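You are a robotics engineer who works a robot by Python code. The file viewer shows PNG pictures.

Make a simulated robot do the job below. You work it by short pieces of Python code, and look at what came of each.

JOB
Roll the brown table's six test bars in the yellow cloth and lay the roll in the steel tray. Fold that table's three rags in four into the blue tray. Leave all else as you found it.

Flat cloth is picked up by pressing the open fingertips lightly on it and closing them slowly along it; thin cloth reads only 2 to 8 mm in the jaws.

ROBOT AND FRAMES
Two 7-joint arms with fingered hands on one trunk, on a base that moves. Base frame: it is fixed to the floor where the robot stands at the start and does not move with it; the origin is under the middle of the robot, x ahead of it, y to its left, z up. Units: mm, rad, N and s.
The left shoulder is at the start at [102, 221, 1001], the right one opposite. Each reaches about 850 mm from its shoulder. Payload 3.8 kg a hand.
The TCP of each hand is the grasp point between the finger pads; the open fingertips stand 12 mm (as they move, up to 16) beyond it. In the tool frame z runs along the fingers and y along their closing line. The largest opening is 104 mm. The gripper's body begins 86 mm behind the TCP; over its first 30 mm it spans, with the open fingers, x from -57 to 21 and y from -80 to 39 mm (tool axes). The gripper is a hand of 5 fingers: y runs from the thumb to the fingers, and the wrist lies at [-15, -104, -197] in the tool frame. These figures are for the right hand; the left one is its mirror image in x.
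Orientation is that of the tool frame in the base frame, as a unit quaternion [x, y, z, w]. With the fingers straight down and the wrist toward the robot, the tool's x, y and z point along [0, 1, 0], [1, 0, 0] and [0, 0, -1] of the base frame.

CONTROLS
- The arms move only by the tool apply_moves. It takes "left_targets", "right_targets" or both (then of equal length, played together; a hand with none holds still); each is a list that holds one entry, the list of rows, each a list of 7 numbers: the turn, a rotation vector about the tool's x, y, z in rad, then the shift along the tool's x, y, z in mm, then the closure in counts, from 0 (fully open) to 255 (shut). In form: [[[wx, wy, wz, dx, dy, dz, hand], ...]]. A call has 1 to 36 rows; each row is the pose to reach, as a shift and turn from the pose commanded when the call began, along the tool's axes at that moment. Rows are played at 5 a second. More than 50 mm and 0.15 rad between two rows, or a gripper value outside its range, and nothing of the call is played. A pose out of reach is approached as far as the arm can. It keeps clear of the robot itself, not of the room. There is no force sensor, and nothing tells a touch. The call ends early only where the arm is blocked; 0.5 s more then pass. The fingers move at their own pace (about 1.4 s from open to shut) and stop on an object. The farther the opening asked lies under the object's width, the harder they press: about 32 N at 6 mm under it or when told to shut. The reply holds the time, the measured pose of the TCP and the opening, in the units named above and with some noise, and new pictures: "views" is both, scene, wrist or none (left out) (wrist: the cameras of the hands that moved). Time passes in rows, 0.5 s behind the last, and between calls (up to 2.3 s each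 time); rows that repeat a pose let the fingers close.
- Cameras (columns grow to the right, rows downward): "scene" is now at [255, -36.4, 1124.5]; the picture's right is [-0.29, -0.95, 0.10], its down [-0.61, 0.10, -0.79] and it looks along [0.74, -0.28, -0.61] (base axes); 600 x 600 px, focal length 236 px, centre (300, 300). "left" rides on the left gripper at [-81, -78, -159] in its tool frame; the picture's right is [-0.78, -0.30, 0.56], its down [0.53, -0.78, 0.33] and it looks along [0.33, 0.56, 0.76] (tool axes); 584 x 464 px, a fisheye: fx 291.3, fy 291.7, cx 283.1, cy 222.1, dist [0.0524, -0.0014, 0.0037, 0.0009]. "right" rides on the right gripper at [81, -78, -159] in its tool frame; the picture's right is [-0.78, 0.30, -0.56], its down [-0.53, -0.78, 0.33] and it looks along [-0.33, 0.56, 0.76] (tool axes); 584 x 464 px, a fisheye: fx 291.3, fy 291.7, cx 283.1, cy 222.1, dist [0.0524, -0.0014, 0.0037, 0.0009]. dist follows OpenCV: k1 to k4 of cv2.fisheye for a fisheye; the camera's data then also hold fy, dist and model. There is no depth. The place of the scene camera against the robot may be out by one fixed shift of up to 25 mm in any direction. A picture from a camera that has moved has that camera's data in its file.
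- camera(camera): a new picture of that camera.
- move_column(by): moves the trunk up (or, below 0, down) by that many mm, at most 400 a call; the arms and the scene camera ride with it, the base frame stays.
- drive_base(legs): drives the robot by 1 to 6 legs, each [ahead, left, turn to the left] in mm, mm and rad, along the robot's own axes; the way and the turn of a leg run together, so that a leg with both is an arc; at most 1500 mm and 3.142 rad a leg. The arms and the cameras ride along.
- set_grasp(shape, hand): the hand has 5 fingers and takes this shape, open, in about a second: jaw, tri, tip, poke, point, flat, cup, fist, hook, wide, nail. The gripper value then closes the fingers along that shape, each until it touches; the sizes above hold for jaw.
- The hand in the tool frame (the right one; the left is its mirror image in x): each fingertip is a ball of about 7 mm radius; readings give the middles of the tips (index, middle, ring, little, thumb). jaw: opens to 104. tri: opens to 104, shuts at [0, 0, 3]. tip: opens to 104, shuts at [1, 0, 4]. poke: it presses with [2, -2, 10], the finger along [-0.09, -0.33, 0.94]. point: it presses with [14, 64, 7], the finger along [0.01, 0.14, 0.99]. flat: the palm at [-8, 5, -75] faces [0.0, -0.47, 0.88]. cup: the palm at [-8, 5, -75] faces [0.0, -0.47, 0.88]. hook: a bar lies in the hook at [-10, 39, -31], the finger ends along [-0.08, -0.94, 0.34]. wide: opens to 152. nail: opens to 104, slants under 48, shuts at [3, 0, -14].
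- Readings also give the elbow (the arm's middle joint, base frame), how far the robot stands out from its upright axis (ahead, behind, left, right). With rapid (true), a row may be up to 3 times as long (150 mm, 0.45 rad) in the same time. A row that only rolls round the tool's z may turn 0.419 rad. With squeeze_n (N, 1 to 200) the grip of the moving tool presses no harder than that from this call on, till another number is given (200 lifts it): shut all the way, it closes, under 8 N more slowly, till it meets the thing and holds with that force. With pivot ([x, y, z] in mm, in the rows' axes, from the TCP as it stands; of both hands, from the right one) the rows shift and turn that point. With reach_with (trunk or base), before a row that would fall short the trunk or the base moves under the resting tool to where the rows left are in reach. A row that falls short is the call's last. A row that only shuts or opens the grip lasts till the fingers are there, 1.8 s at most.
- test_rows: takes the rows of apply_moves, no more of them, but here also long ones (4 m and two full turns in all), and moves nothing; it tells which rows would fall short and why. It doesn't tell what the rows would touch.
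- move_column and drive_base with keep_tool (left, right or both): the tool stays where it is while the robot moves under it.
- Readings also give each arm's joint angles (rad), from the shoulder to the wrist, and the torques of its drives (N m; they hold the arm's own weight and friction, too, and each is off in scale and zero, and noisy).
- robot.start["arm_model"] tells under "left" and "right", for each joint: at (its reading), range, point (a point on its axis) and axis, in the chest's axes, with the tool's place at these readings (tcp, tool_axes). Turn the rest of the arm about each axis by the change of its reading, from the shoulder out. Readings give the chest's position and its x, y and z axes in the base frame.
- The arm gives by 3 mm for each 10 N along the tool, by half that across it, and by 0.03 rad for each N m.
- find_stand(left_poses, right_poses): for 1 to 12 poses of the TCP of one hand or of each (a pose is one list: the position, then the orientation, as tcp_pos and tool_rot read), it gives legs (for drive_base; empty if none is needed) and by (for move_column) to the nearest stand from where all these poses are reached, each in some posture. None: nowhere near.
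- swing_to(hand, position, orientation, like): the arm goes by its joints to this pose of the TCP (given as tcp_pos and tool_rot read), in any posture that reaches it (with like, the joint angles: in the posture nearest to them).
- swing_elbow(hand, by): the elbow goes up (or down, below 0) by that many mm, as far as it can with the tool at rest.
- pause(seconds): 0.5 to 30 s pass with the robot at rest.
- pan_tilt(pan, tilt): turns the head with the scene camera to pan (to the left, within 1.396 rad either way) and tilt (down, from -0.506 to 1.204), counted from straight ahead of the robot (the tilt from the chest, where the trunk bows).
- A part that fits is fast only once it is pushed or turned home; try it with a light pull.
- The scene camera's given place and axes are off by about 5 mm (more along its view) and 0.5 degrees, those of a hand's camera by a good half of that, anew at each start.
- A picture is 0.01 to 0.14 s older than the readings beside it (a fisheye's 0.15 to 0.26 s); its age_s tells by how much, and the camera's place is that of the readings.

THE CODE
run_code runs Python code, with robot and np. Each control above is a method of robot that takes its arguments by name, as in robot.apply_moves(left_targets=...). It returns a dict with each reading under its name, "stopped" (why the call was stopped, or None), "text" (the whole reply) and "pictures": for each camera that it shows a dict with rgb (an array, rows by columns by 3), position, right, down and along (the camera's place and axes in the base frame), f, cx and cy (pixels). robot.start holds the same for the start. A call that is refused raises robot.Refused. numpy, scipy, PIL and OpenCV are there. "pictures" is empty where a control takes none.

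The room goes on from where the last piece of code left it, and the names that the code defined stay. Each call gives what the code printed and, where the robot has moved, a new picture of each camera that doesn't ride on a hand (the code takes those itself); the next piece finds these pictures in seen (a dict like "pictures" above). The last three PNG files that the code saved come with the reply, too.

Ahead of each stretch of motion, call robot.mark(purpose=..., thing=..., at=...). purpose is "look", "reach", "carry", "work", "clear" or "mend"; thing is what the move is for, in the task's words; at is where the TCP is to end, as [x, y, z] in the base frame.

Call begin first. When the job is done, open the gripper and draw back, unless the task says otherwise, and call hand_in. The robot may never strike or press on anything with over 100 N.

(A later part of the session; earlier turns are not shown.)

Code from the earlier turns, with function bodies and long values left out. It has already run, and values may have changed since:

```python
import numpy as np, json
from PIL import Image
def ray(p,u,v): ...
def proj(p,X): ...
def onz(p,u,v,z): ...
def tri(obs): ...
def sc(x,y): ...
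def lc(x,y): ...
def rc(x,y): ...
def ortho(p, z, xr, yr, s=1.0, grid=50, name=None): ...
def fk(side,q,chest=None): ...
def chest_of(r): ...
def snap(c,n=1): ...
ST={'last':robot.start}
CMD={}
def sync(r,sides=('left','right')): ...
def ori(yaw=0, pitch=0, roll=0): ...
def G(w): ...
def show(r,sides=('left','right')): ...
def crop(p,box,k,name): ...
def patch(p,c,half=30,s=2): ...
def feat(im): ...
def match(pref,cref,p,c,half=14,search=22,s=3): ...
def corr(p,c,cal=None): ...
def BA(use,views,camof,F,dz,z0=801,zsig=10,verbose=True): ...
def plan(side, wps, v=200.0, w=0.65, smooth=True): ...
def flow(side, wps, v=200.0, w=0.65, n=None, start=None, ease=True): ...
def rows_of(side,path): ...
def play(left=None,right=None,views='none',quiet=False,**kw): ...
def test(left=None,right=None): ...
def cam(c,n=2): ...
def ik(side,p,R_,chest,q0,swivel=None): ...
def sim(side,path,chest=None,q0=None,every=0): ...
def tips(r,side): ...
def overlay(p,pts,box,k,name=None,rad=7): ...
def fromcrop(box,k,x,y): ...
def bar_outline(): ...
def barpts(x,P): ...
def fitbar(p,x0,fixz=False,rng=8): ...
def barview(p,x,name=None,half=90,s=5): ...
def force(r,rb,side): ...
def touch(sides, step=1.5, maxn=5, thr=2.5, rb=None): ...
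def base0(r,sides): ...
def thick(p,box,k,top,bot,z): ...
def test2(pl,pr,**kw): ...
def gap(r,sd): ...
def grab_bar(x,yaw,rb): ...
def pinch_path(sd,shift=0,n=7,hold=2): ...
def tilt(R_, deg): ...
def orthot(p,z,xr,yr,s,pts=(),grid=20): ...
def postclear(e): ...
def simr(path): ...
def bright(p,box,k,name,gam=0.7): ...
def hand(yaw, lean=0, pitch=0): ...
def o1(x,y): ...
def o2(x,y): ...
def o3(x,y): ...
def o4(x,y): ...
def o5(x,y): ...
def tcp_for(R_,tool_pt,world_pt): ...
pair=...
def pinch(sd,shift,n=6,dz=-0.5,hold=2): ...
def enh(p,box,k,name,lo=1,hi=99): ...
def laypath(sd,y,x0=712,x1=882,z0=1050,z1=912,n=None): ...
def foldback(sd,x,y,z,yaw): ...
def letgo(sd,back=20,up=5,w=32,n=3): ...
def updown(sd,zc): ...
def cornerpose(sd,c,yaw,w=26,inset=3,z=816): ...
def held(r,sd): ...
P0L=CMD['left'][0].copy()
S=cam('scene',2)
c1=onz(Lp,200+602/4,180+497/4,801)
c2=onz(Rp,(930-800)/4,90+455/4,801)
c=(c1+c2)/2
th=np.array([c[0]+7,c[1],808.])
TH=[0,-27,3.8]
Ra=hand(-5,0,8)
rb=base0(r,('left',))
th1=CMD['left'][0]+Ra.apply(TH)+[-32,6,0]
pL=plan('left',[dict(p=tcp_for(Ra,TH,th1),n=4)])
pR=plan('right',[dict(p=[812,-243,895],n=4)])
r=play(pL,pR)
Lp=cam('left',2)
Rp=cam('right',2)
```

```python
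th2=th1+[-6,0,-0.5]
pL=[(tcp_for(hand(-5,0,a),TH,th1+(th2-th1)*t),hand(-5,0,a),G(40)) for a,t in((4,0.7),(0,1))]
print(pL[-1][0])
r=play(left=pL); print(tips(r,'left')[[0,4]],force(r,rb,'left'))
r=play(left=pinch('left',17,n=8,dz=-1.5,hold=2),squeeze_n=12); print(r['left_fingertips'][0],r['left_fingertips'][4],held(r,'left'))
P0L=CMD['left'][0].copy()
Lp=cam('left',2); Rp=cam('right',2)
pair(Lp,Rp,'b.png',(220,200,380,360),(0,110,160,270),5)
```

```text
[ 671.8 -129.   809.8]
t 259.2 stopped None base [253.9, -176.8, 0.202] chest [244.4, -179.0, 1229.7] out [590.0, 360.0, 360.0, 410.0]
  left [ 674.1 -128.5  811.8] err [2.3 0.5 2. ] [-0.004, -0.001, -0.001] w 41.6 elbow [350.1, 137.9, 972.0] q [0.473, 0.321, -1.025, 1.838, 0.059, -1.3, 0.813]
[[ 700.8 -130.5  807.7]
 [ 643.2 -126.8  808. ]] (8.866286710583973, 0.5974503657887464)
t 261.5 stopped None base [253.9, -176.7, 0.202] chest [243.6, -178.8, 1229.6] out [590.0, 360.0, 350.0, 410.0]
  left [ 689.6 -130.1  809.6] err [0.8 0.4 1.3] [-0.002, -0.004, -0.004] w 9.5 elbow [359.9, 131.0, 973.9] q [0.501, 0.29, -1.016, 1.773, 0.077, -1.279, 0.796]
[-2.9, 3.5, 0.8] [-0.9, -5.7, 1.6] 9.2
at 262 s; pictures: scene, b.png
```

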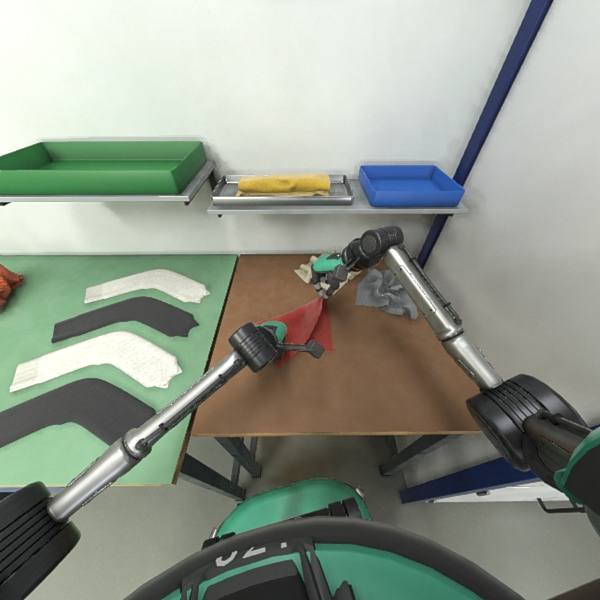

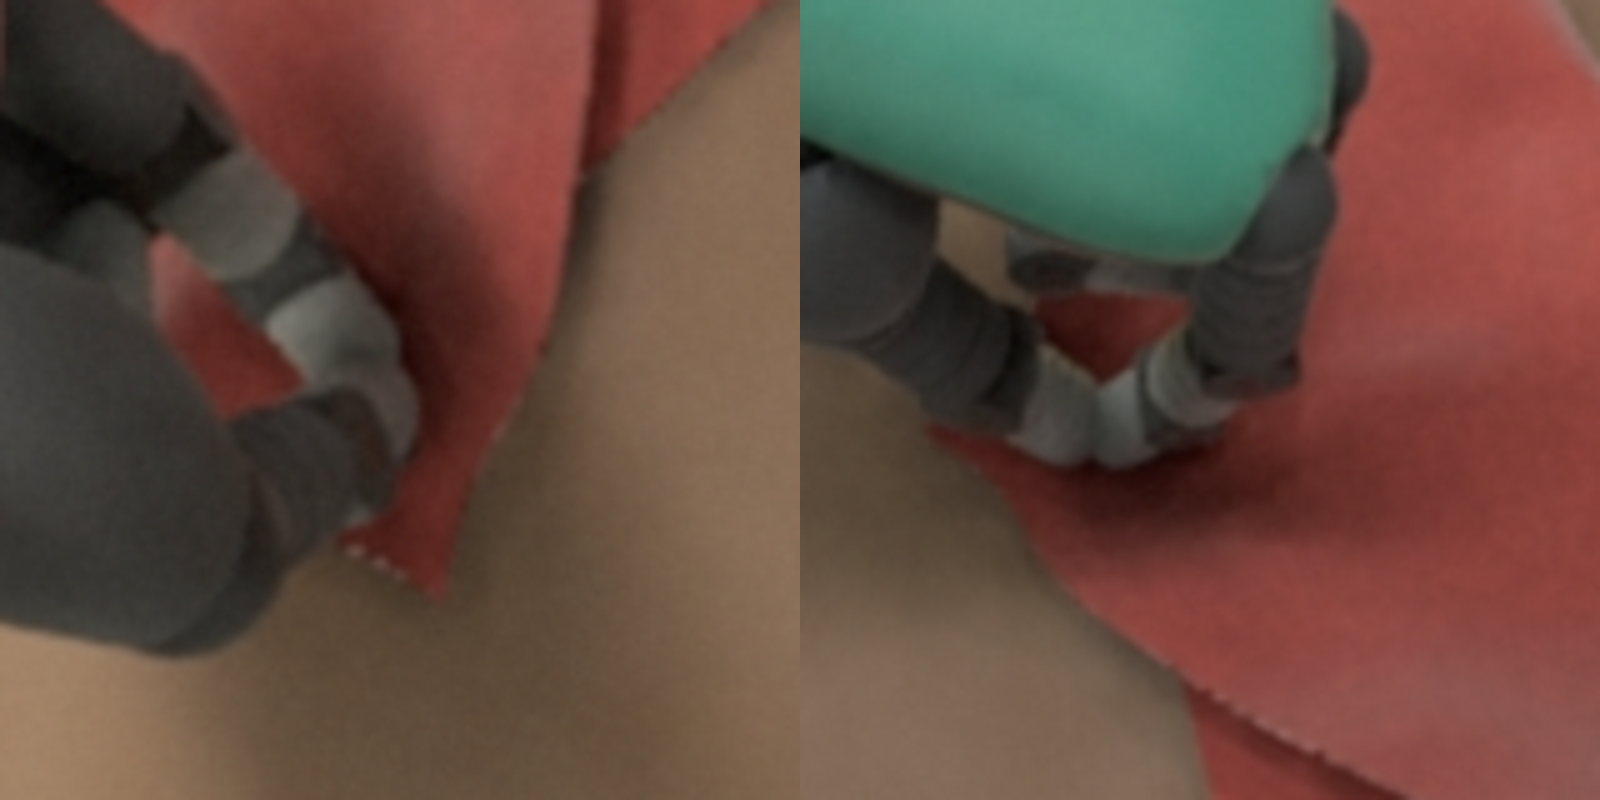

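```python
c1=onz(Lp,220+443/5,200+603/5,801); c2=onz(Rp,(922-800)/5,110+428/5,801); print(c1,c2,'bottom edge',onz(Lp,220+580/5,200+180/5,801),onz(Rp,(1187-800)/5,110+685/5,801))
def pinch2(sd,yaw,lean,w0,shift,p0=3,p1=10,n=8,dz=-1.,hold=2):
    p=CMD[sd][0]; d=np.array([np.cos(np.radians(yaw)),np.sin(np.radians(yaw)),0]); out=[]
    for t in np.linspace(0,1,n+1)[1:]:
        out.append((p+d*shift*t+[0,0,dz*t],hand(yaw,lean,p0+(p1-p0)*t**1.5),G(w0+(0.5-w0)*t)))
    return out+[out[-1]]*hold
c=(c1+c2)/2+[-10,0,0]; pc=cornerpose('left',c,-5,w=34,inset=7,z=810.3); print(pc)
p=CMD['left'][0]
pL=plan('left',[dict(p=p+[-11,0,1],n=2),dict(p=p+[-13,0,9],n=1),dict(p=pc+[0,0,6],R=hand(-5,0,3),g=G(34),n=3)])
r=play(left=pL); rb=base0(r,('left',)); print(tips(r,'left')[[0,4]],r['left_fingertips'][0],r['left_fingertips'][4])
Lp=cam('left',2); Rp=cam('right',2)
Image.fromarray(np.hstack([orthot(Lp,801,(620,740),(-190,-50),5,tips(r,'left')[[0,4]],10),orthot(Rp,801,(620,740),(-190,-50),5,tips(r,'left')[[0,4]],10)])).save('a.png')
```

```text
[ 655.1 -127.5  801. ] [ 653.7 -125.7  801. ] bottom edge [ 693.4 -171.   801. ] [ 695.3 -176.   801. ]
[ 675.3 -129.3  810.3]
t 263.3 stopped None base [253.9, -176.7, 0.202] chest [244.3, -178.7, 1229.7] out [590.0, 360.0, 360.0, 410.0]
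  left [ 676.2 -128.9  815.9] err [ 0.9  0.4 -0.4] [-0.004, 0.003, -0.002] w 33.1 elbow [344.9, 140.1, 970.1] q [0.457, 0.332, -1.03, 1.861, 0.005, -1.274, 0.831]
[[ 699.8 -131.   813.2]
 [ 651.2 -127.1  811.5]] [-0.1, 23.5, 4.0] [-0.3, -25.3, 3.0]
at 263 s; pictures: scene, a.png
```

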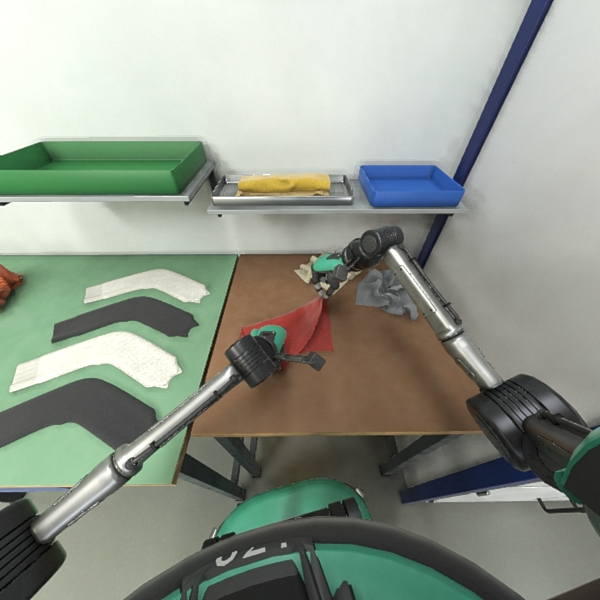

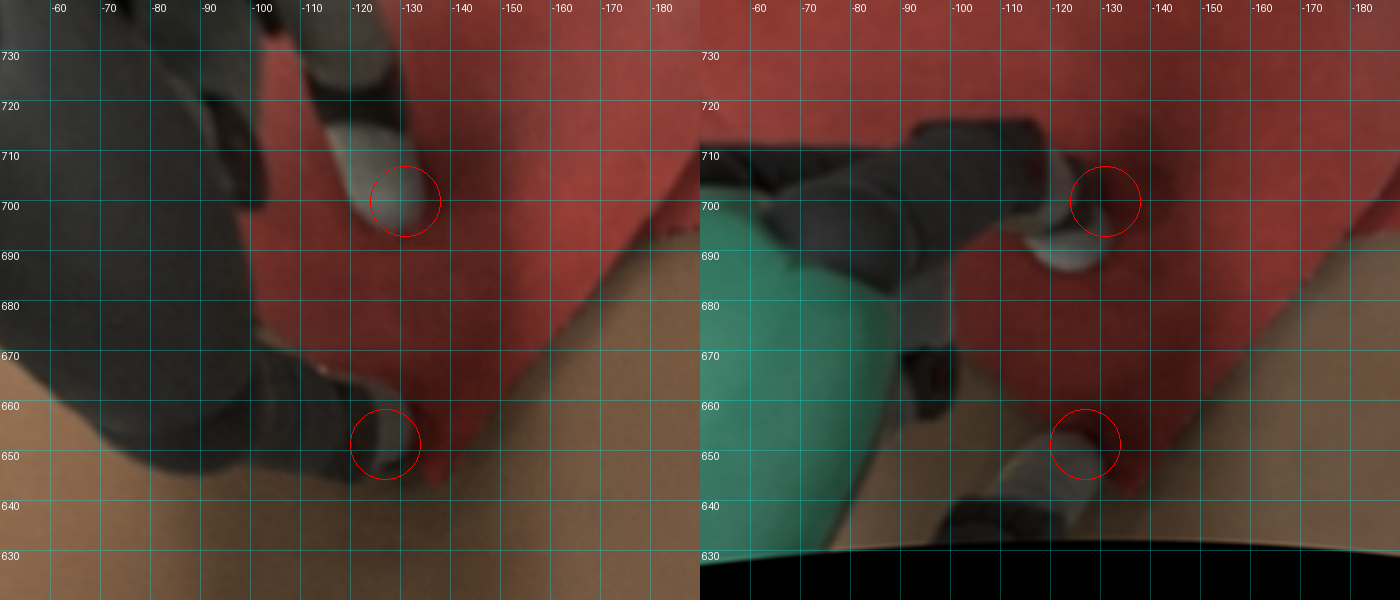

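```python
r=play(left=plan('left',[dict(p=[671,-138,814.5],n=1),dict(p=[671,-138,810.3],R=hand(-5,0,3.5),n=2)]),quiet=True)
print(tips(r,'left')[[0,4]],force(r,rb,'left'),r['left_fingertips'][0],r['left_fingertips'][4])
r=play(left=pinch2('left',-5,0,34,12,3.5,11,n=8,dz=-2),squeeze_n=12); print(r['left_fingertips'][0],r['left_fingertips'][4],held(r,'left'),force(r,rb,'left'))
P0L=CMD['left'][0].copy()
Lp=cam('left',2); Rp=cam('right',2)
pair(Lp,Rp,'b.png',(220,200,380,360),(0,130,160,290),5)
```

```text
[[ 695.5 -139.6  810.2]
 [ 647.7 -134.5  807.9]] (4.191568035264136, 0.5628953202321758) [-0.1, 23.5, 4.0] [0.9, -24.6, 3.2]
t 266.7 stopped None base [253.9, -176.8, 0.202] chest [243.7, -178.9, 1229.8] out [590.0, 360.0, 360.0, 410.0]
  left [ 683.8 -139.6  810.5] err [ 0.8 -0.6  2.2] [0.001, 0.001, 0.005] w 6.8 elbow [335.1, 140.1, 966.9] q [0.424, 0.342, -1.08, 1.847, -0.162, -1.148, 0.923]
[-2.2, 4.7, 2.3] [0.2, -5.1, 0.4] 9.8 (2.819506908568818, 0.5067194007758853)
at 267 s; pictures: scene, b.png
```

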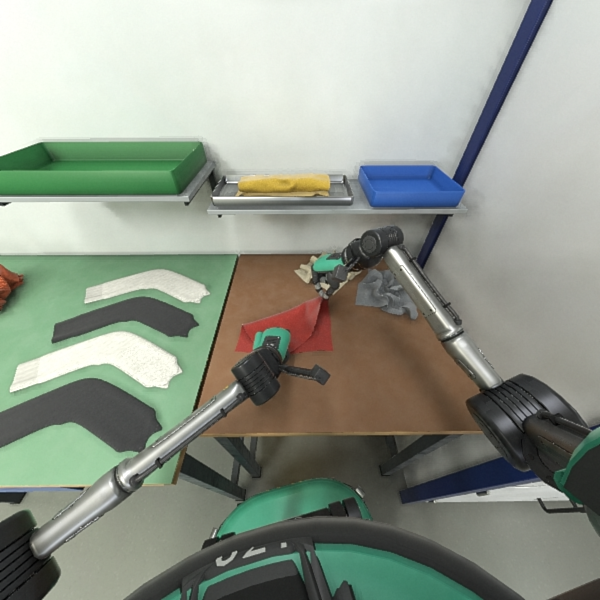

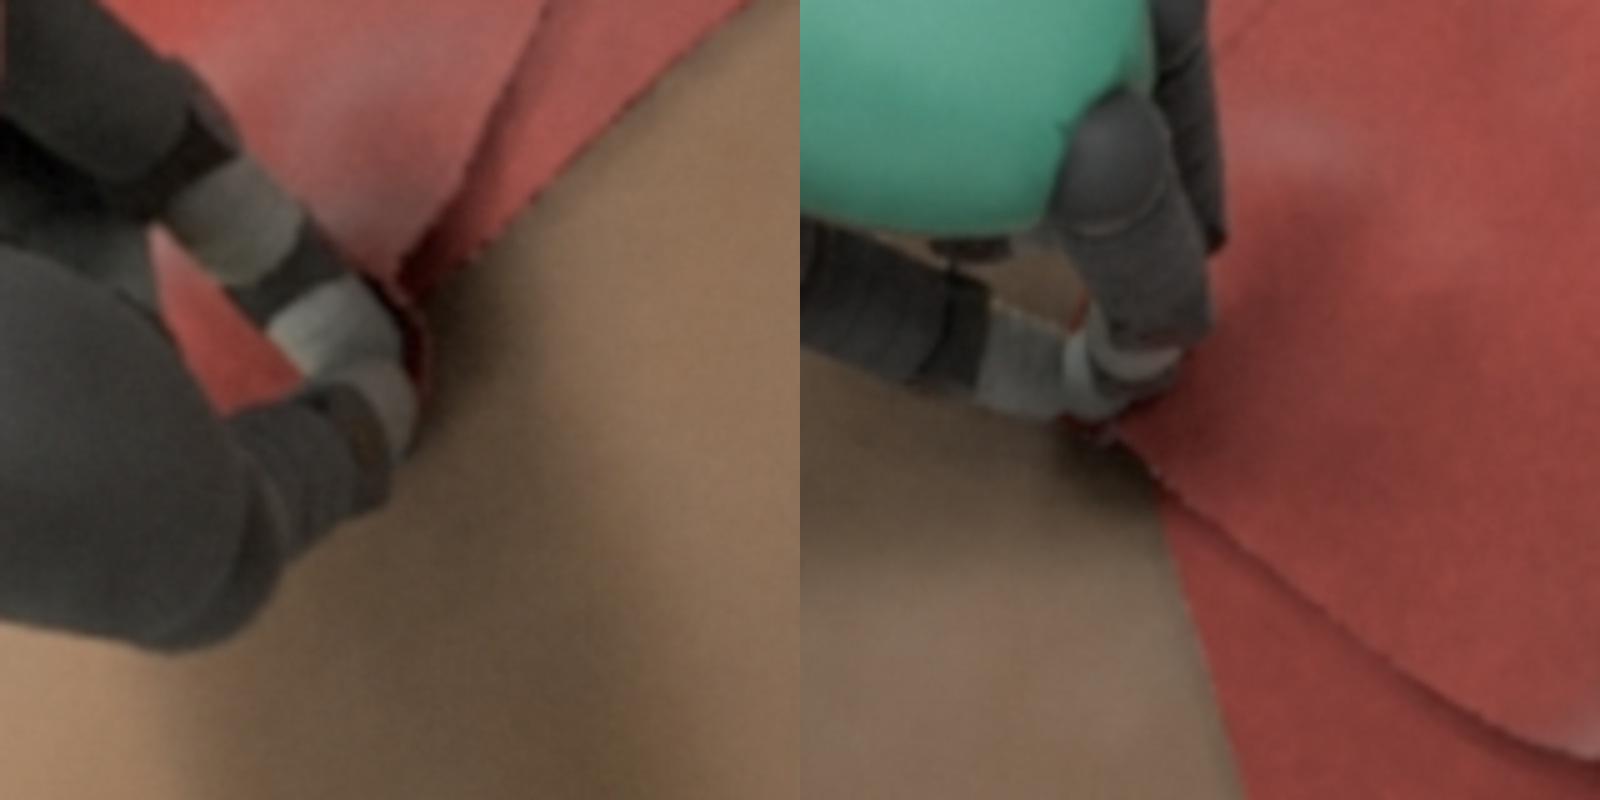

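```python
def thumb_tool(sd,w): return np.array([0,-(5.5+w*0.56) if w<10 else -(w/2+7.5),1+2.1*min(1,w/25)])
t0=tips(ST['last'],'left')[4]; print(t0)
a=np.array([t0[0]-1,t0[1],806.9]); b=np.array([632,-137,806.9]); pL=[]
for t in np.linspace(0,1,7)[1:]:
    w=0.5+45.5*t; R_=hand(-5,0,11-5*t); pL.append((tcp_for(R_,thumb_tool('left',w),a+(b-a)*t),R_,G(w)))
R_=hand(-5,0,1.0); pL+=plan('left',[]) 
for t in (0.5,1):
    R_=hand(-5,0,6-5*t); pL.append((tcp_for(R_,thumb_tool('left',46),b+[0,0,-3.3*t]),R_,G(46)))
print([np.round(x[0],1) for x in pL])
r=play(left=pL); print(tips(r,'left')[[0,4]],force(r,rb,'left'),r['left_fingertips'][0],r['left_fingertips'][4])
Lp=cam('left',2); Rp=cam('right',2)
Image.fromarray(np.hstack([orthot(Lp,801,(610,730),(-200,-60),5,tips(r,'left')[[0,4]],10),orthot(Rp,801,(610,730),(-200,-60),5,tips(r,'left')[[0,4]],10)])).save('a.png')
```

```text
[ 678.9 -138.9  809.1]
[array([ 679.8, -139.5,  810.3]), array([ 677.3, -139.6,  811.7]), array([ 673.4, -139.6,  812.6]), array([ 669.5, -139.6,  813. ]), array([ 665.7, -139.6,  813.2]), array([ 661.9, -139.6,  813.2]), array([ 662.1, -139.6,  810.2]), array([ 662.3, -139.7,  807.2])]
t 268.8 stopped None base [253.9, -176.7, 0.202] chest [243.5, -178.8, 1229.8] out [590.0, 360.0, 350.0, 410.0]
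  left [ 664.  -139.9  811.1] err [ 1.7 -0.2  3.9] [-0.009, -0.0, -0.001] w 53.2 elbow [344.0, 134.1, 968.1] q [0.447, 0.312, -1.049, 1.859, 0.002, -1.3, 0.84]
[[ 693.9 -142.4  808. ]
 [ 625.1 -136.9  807. ]] (8.36912842130888, 0.5842083562299123) [0.1, 29.9, 3.9] [-0.4, -39.1, 3.0]
at 269 s; pictures: scene, a.png
```

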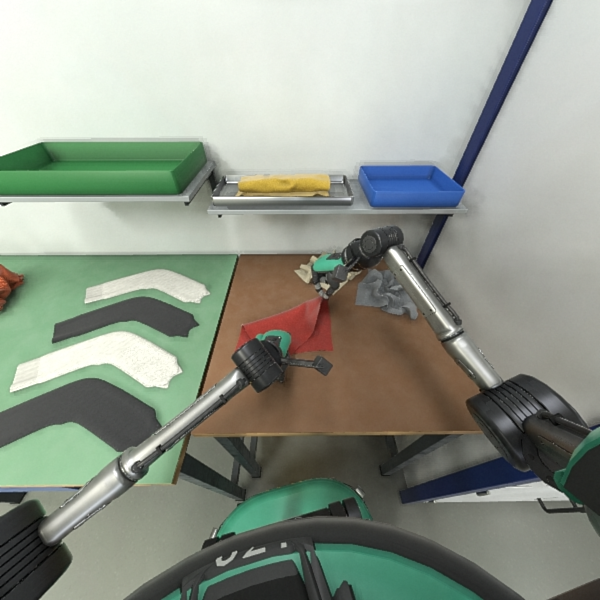

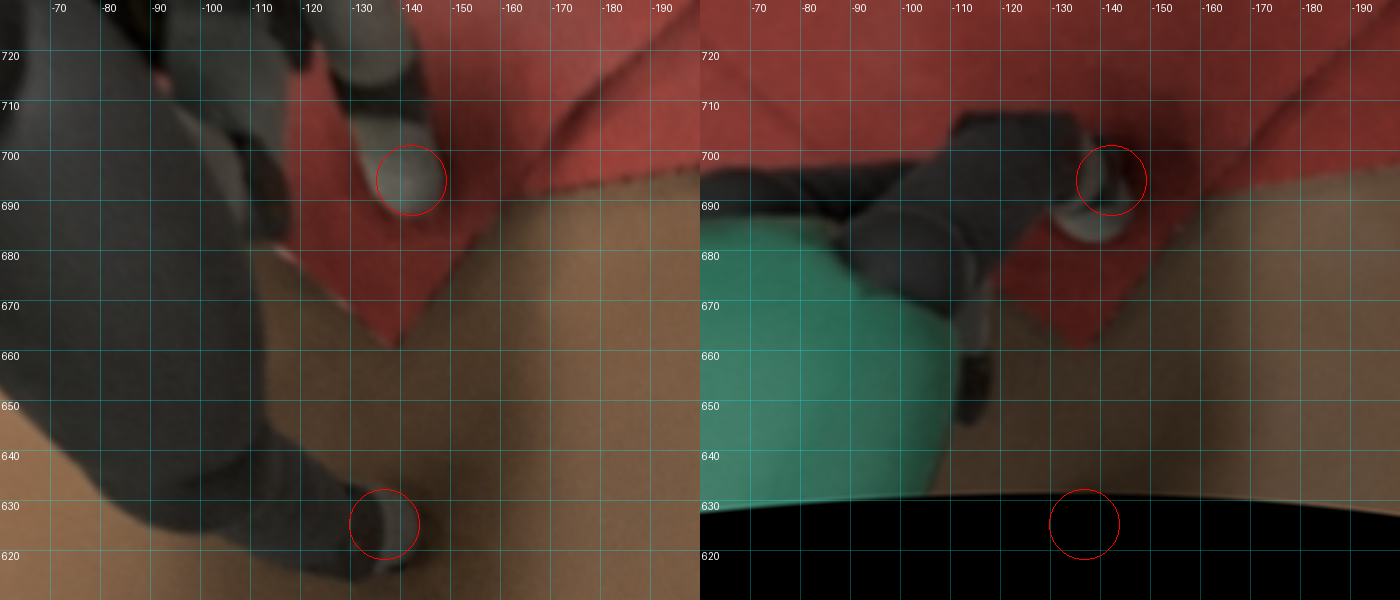

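```python
p=CMD['left'][0].copy(); d=np.array([np.cos(np.radians(-5)),np.sin(np.radians(-5)),0])
pL=[(p+d*17*t+[0,0,-0.3*t],hand(-5,0,1+0.8*t),G(46-36*t)) for t in np.linspace(0,1,7)[1:]]
r=play(left=pL,squeeze_n=12); print(tips(r,'left')[[0,4]],force(r,rb,'left'),r['left_fingertips'][0],r['left_fingertips'][4])
Lp=cam('left',2); Rp=cam('right',2)
pair(Lp,Rp,'b.png',(220,200,380,360),(0,130,160,290),5)
```

```text
t 270.7 stopped None base [253.9, -176.8, 0.202] chest [243.6, -178.8, 1229.8] out [590.0, 360.0, 340.0, 410.0]
  left [ 679.7 -141.1  808.6] err [0.4 0.  1.7] [0.004, -0.003, -0.001] w 13.7 elbow [353.0, 128.0, 970.0] q [0.473, 0.284, -1.038, 1.799, 0.017, -1.276, 0.826]
[[ 682.3 -143.   809. ]
 [ 671.5 -141.3  808.9]] (4.4868732909912525, 0.581050782728697) [-1.7, 2.8, -0.3] [-0.9, -8.1, -0.5]
at 271 s; pictures: scene, b.png
```

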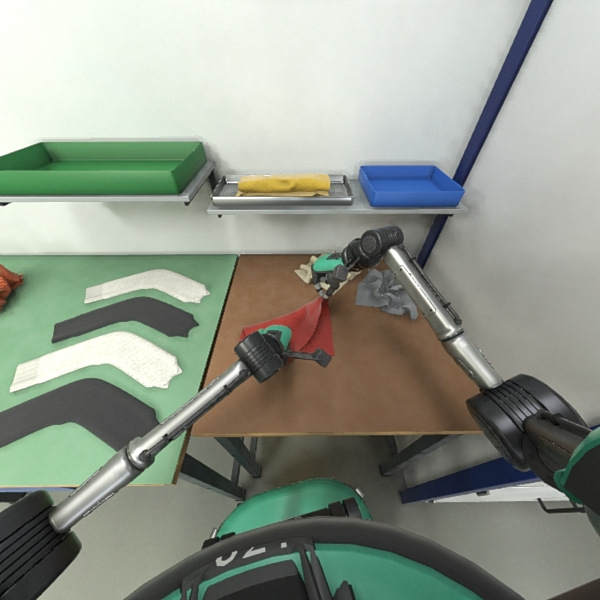

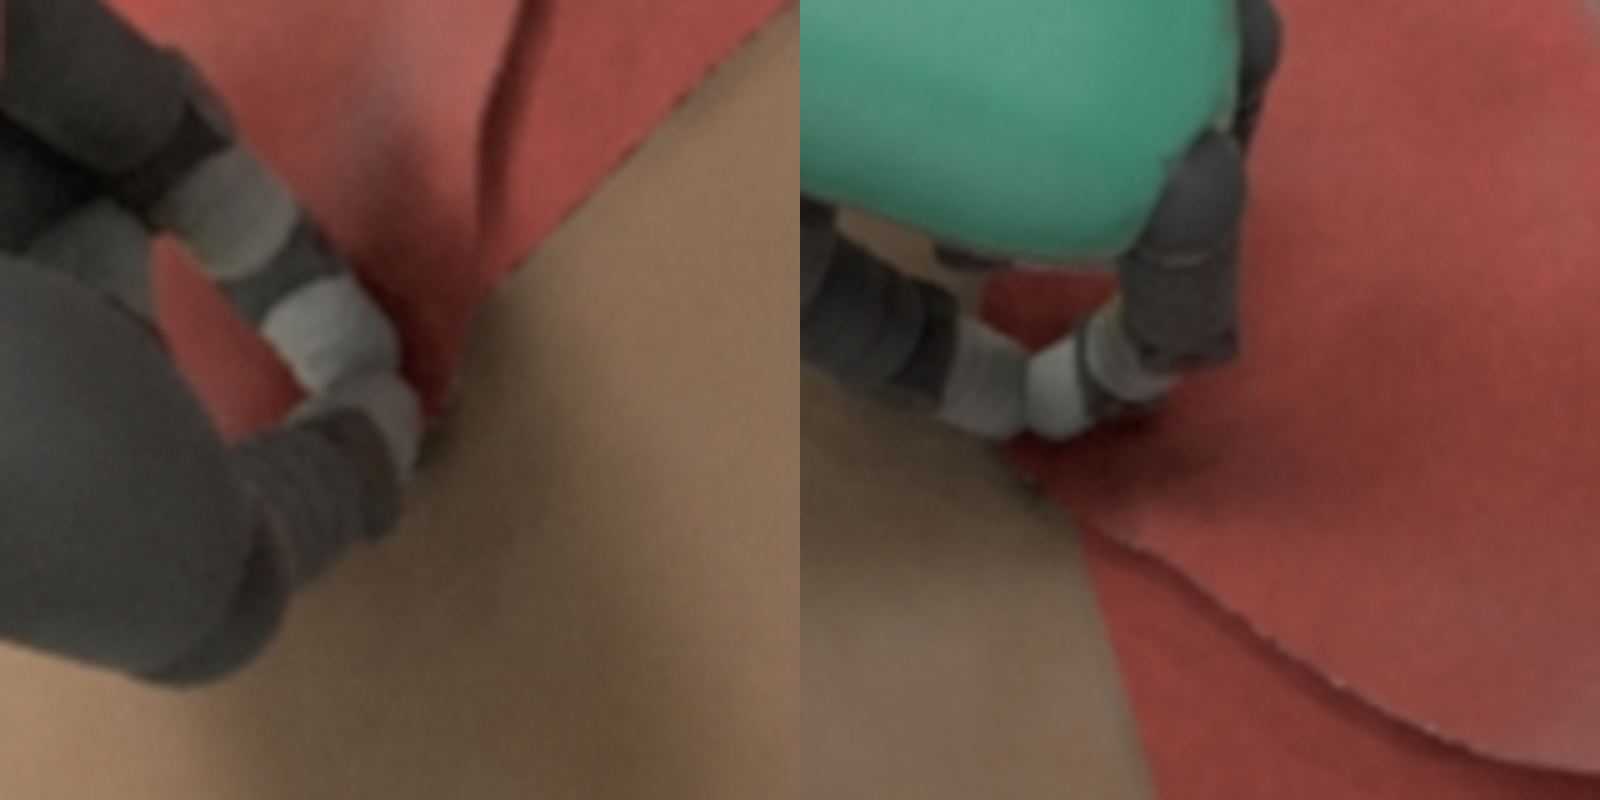

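```python
Lp=cam('left',3); Rp=cam('right',3); S=cam('scene',3); r=ST['last']
Image.fromarray(np.hstack([orthot(Lp,801,(620,760),(-210,-70),5,tips(r,'left')[[0,4]],10),orthot(Rp,801,(620,760),(-210,-70),5,tips(r,'left')[[0,4]],10)])).save('a.png')
Image.fromarray(np.hstack([Lp['rgb'],Rp['rgb']])).resize((584*3,464*3//2),Image.BICUBIC).save('b.png')
ortho(S,802,(600,940),(-330,80),3,20,'c.png')
```

```text
at 271 s; pictures: a.png, b.png, c.png
```

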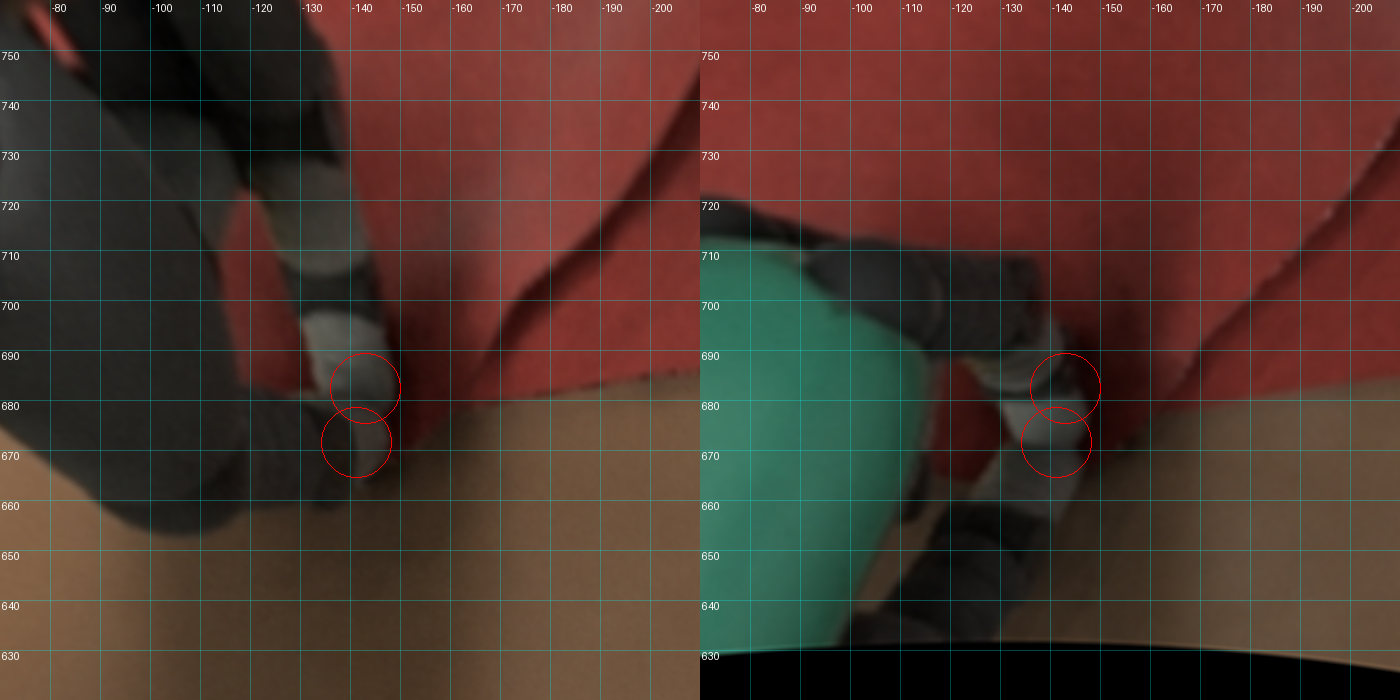

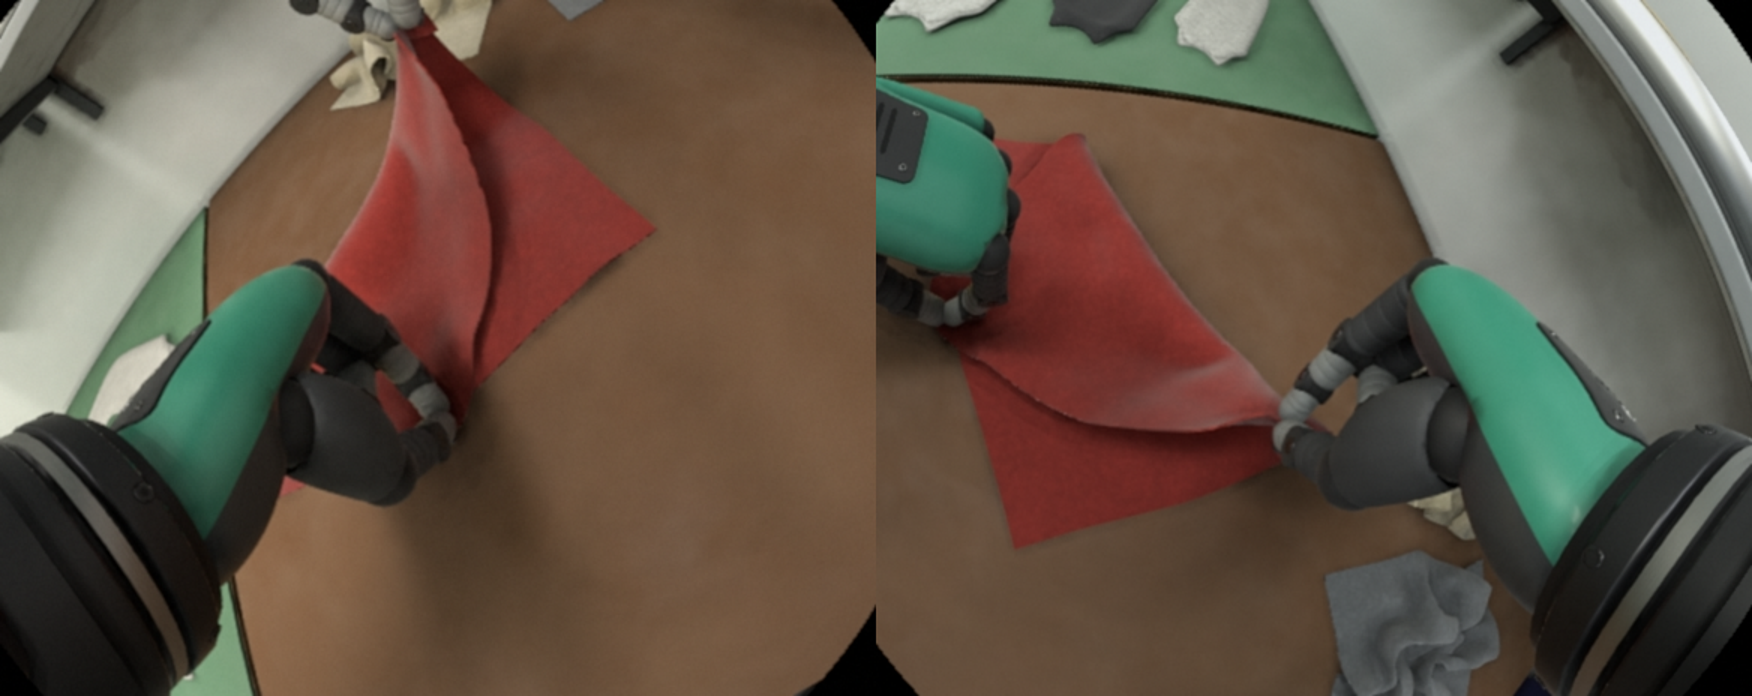

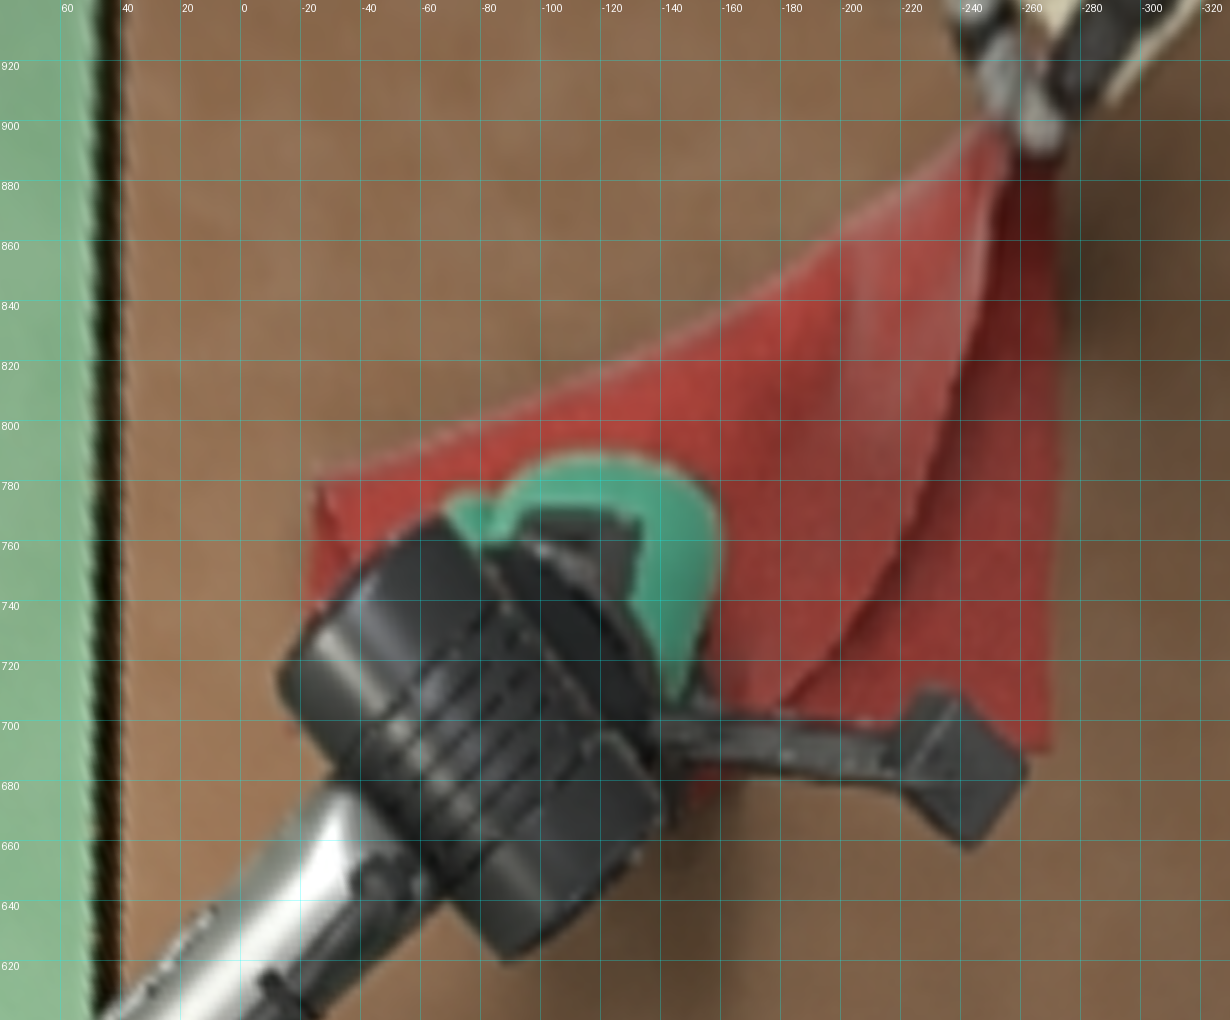

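```python
robot.mark(purpose='mend',thing='red rag',at=[636,-138,816])
p=CMD['left'][0].copy()
pL=plan('left',[dict(p=p+[-3,0,1.6],R=hand(-5,0,12),g=G(14),n=2),dict(p=p+[-50,3,1.6],n=5)])
pL+=flow('left',[dict(p=p+[-52,3,9]),dict(p=[638,-137,816],R=hand(-5,0,0.5),g=G(38),t=0.6)],start=pL[-1],n=4)
pR=plan('right',[dict(p=[775,-240,888],n=7)]); simr(pR); sim('left',pL)
print('cams',pL[-1][0]+pL[-1][1].apply([-81,-78,-159]),pR[-1][0]+pR[-1][1].apply([81,-78,-159]))
r=play(pL,pR); rb=base0(r,('left',)); print(tips(r,'left')[[0,4]],r['left_fingertips'][0],r['left_fingertips'][4])
Lp=cam('left',2); Rp=cam('right',2)
Image.fromarray(np.hstack([orthot(Lp,801,(580,720),(-210,-70),5,tips(r,'left')[[0,4]],10),orthot(Rp,801,(580,720),(-210,-70),5,tips(r,'left')[[0,4]],10)])).save('a.png')
```

```text
post clearance of the elbow centre 134 at [ 448.7 -488.5  980.5] end elbow [ 448.7 -488.5  980.5] q [0.34, 0.46, -0.26, 1.86, 0.71, -1.34, -0.23] err 0.0
left end elbow [328.5 140.5 964.6] wrist [ 533.5 -112.8 1012.3] q [0.4, 0.35, -1.05, 1.95, -0.01, -1.35, 0.84] worst 0.2 min-y elbow [338.8 134.5 966.3]
cams [ 551.9 -210.8  974.3] [ 662.6 -243.8 1047. ]
t 273.5 stopped None base [253.9, -176.7, 0.202] chest [244.6, -178.8, 1229.7] out [560.0, 360.0, 360.0, 420.0]
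  left [ 638.8 -136.4  814.9] err [ 0.8  0.6 -1.1] [0.002, 0.002, -0.001] w 40.9 elbow [329.0, 140.0, 964.1] q [0.398, 0.346, -1.045, 1.95, -0.014, -1.353, 0.841]
  right [ 775.9 -240.9  886.7] err [ 0.9 -0.9 -1.3] [0.001, 0.002, -0.001] w 6.3 elbow [449.1, -490.0, 980.9] q [0.339, 0.466, -0.264, 1.859, 0.71, -1.34, -0.232]
[[ 664.3 -140.   811.4]
 [ 609.5 -134.3  811.6]] [-1.4, 25.7, 3.7] [-0.4, -29.4, 3.1]
at 273 s; pictures: scene, a.png
```

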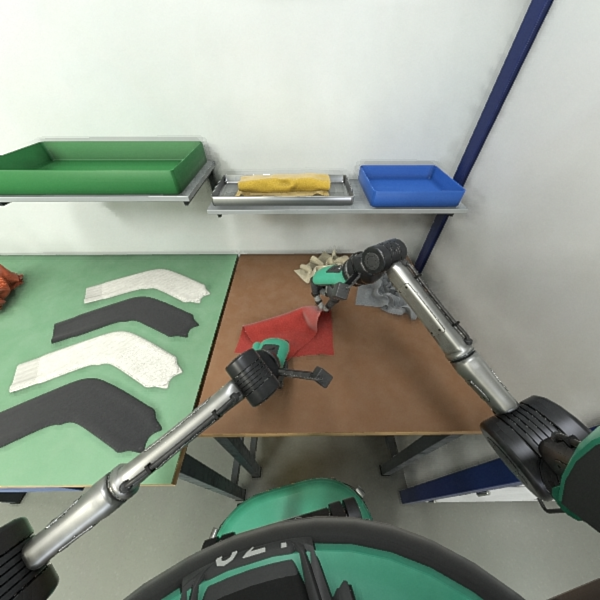

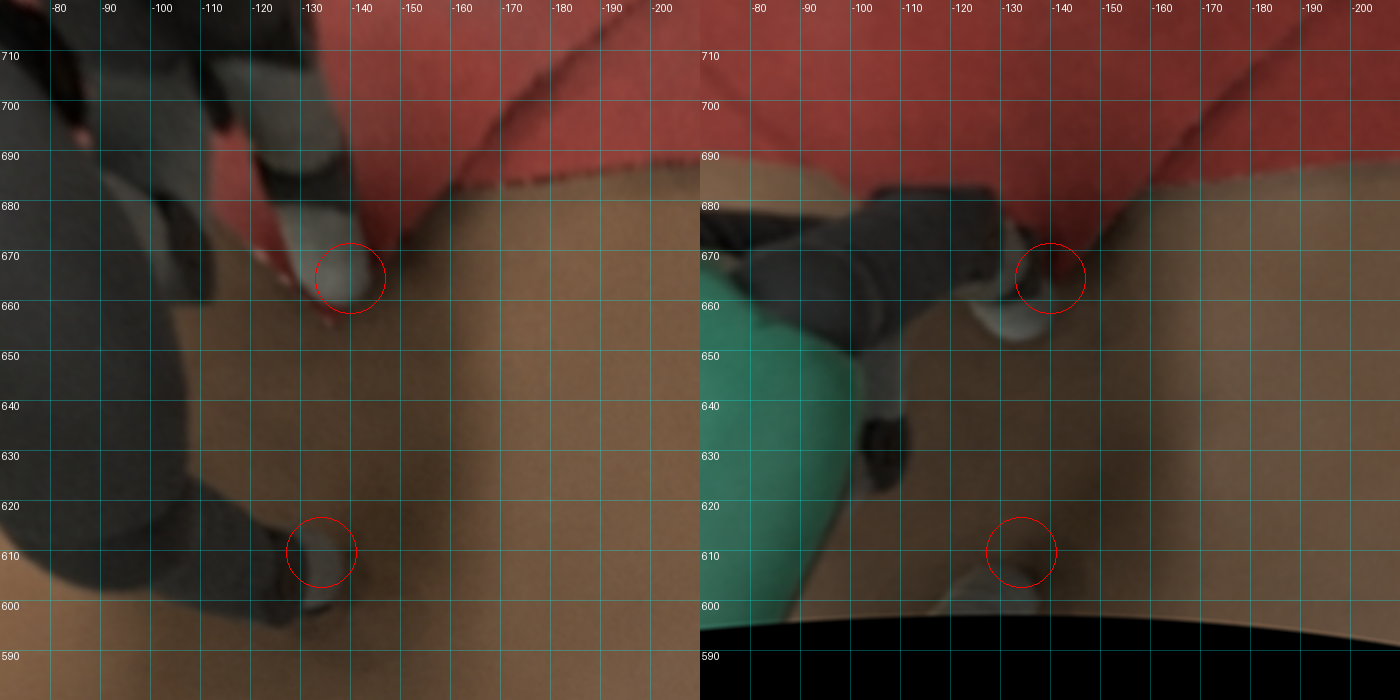

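```python
TH=np.array([0,-30,3.1]); Ra=hand(-5,0,7)
th=np.array([663.,-135.5,807.8])
pL=flow('left',[dict(p=tcp_for(Ra,TH,th+[-15,0,9]),R=Ra,g=G(44),t=0.4),dict(p=tcp_for(Ra,TH,th+[0,0,5]),t=0.3),dict(p=tcp_for(Ra,TH,th),t=0.4)])
r=play(left=pL); print(tips(r,'left')[[0,4]],force(r,rb,'left'),r['left_fingertips'][0],r['left_fingertips'][4])
zt=tips(r,'left')[4][2]; corr_=np.clip((808.7-zt)*1.5,-1.5,1.5); print(corr_)
th2=th+[-43,2,corr_]
pL=plan('left',[dict(p=tcp_for(Ra,TH,th+[-3,0,corr_]),n=1),dict(p=tcp_for(Ra,TH,th2),n=6)])
r=play(left=pL); print(tips(r,'left')[[0,4]],force(r,rb,'left'),r['left_fingertips'][0],r['left_fingertips'][4])
Lp=cam('left',2); Rp=cam('right',2)
Image.fromarray(np.hstack([orthot(Lp,801,(580,720),(-210,-70),5,tips(r,'left')[[0,4]],10),orthot(Rp,801,(580,720),(-210,-70),5,tips(r,'left')[[0,4]],10)])).save('a.png')
```

```text
t 274.9 stopped None base [253.9, -176.7, 0.202] chest [244.4, -178.8, 1229.8] out [550.0, 360.0, 350.0, 420.0]
  left [ 693.8 -137.3  814.8] err [1.5 0.8 0.3] [0.003, 0.002, 0.001] w 42.9 elbow [350.0, 133.1, 970.1] q [0.466, 0.304, -1.044, 1.81, -0.056, -1.208, 0.853]
[[ 723.6 -140.3  813.8]
 [ 664.  -134.8  808.5]] (0.6716364135112353, 0.5342964428570646) [-0.4, 29.6, 4.5] [-0.1, -30.4, 2.7]
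0.28096331973335964
t 276.8 stopped None base [253.9, -176.7, 0.202] chest [244.3, -178.8, 1229.8] out [550.0, 360.0, 370.0, 420.0]
  left [ 650.  -135.6  815.2] err [0.7 0.5 0.4] [0.003, 0.002, 0.001] w 42.6 elbow [321.0, 146.0, 964.2] q [0.377, 0.37, -1.065, 1.951, -0.122, -1.255, 0.89]
[[ 679.8 -138.6  814.2]
 [ 621.5 -133.1  809.4]] (3.8150149030283123, 0.5383907470181607) [-0.4, 29.6, 4.5] [0.0, -29.1, 2.4]
at 277 s; pictures: scene, a.png
```

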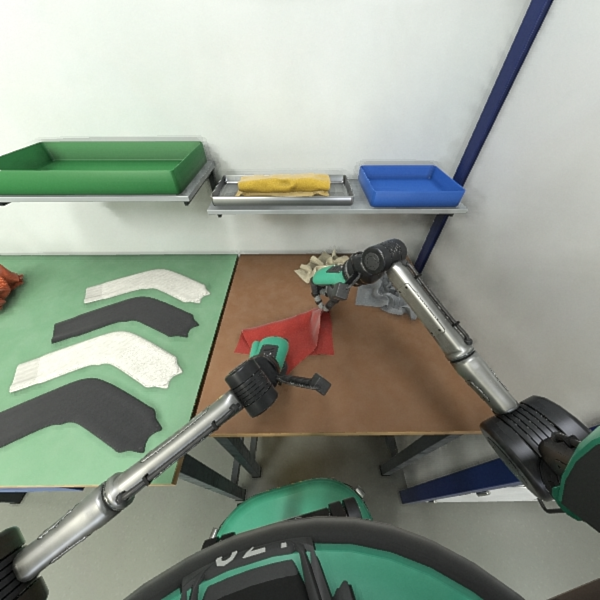

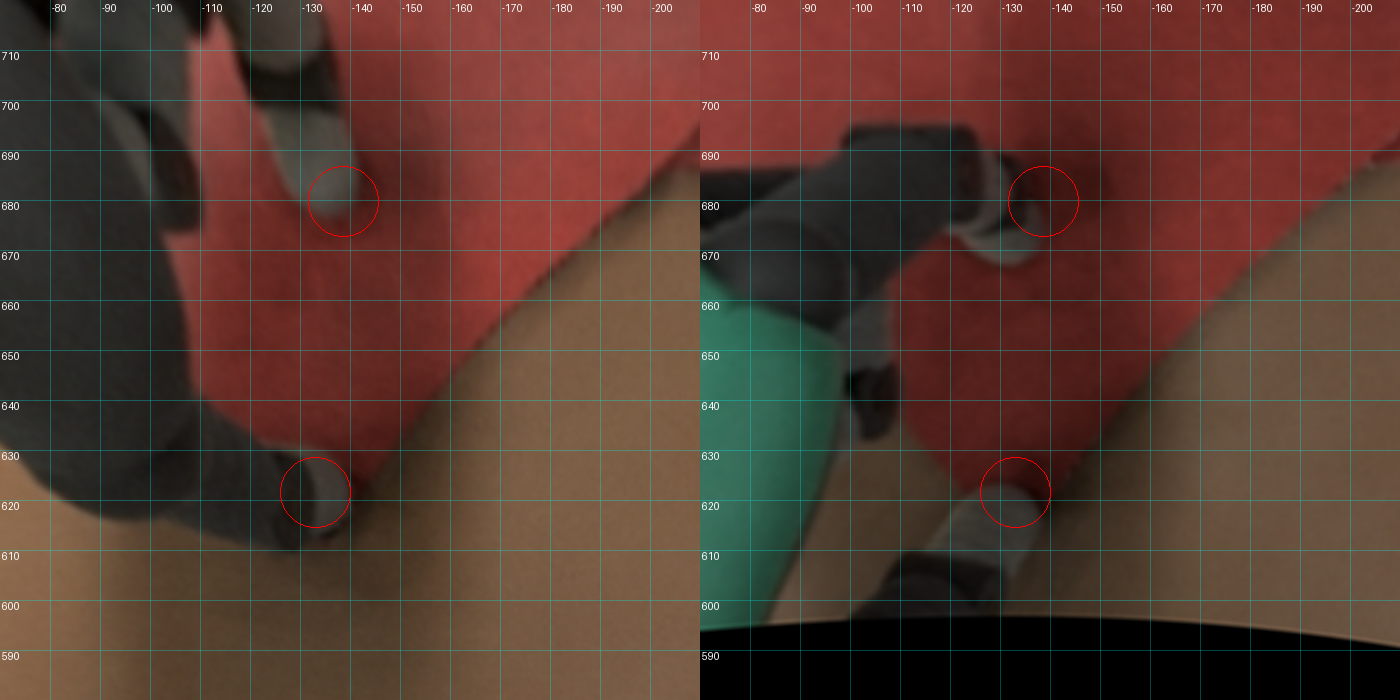

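```python
def lightpinch(xy,yaw,w0,ztip,lean=0,shift=0,n=10,hold=2,dzi=0.,w1=0.5):
    # both tips kept at height ztip (commanded) while the hand closes; dzi raises the index
    d=np.array([np.cos(np.radians(yaw)),np.sin(np.radians(yaw)),0]); out=[]
    for t in np.linspace(0,1,n+1):
        w=w0+(w1-w0)*t; zm=np.interp(w,[0,12,25,44],[1.8,3.0,3.55,3.55])*np.cos(np.radians(lean)); pit=np.degrees((1.6+dzi*(1-t))/(w+14))
        out.append((np.array([xy[0],xy[1],ztip+zm+dzi*(1-t)/2])+d*shift*t,hand(yaw,lean,pit),G(w)))
    return out+[out[-1]]*hold
pp=lightpinch([649.8,-136.1],-5,44,807.4,shift=-4)
r=play(left=plan('left',[dict(p=pp[0][0],R=pp[0][1],n=2)]),quiet=True); print(tips(r,'left')[[0,4]],r['left_tcp_pos'],CMD['left'][0])
r=play(left=pp[1:],squeeze_n=12); print(r['left_fingertips'][0],r['left_fingertips'][4],held(r,'left'))
P0L=CMD['left'][0].copy()
Lp=cam('left',2); Rp=cam('right',2)
pair(Lp,Rp,'b.png',(220,200,380,360),(0,130,160,290),5)
```

```text
[[ 680.9 -139.2  808.3]
 [ 621.7 -134.3  808.6]] [651.3, -136.2, 812.0] [ 649.8 -136.1  810.9]
t 280.8 stopped None base [253.9, -176.8, 0.202] chest [243.6, -178.8, 1229.9] out [550.0, 360.0, 370.0, 420.0]
  left [ 646.3 -136.3  812. ] err [ 0.5 -0.5  2.8] [-0.002, 0.001, 0.001] w 0.0 elbow [317.9, 145.0, 963.0] q [0.365, 0.372, -1.063, 1.951, -0.122, -1.251, 0.888]
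[-1.8, 4.6, 4.3] [0.9, -4.0, 3.1] 8.6
at 281 s; pictures: scene, b.png
```

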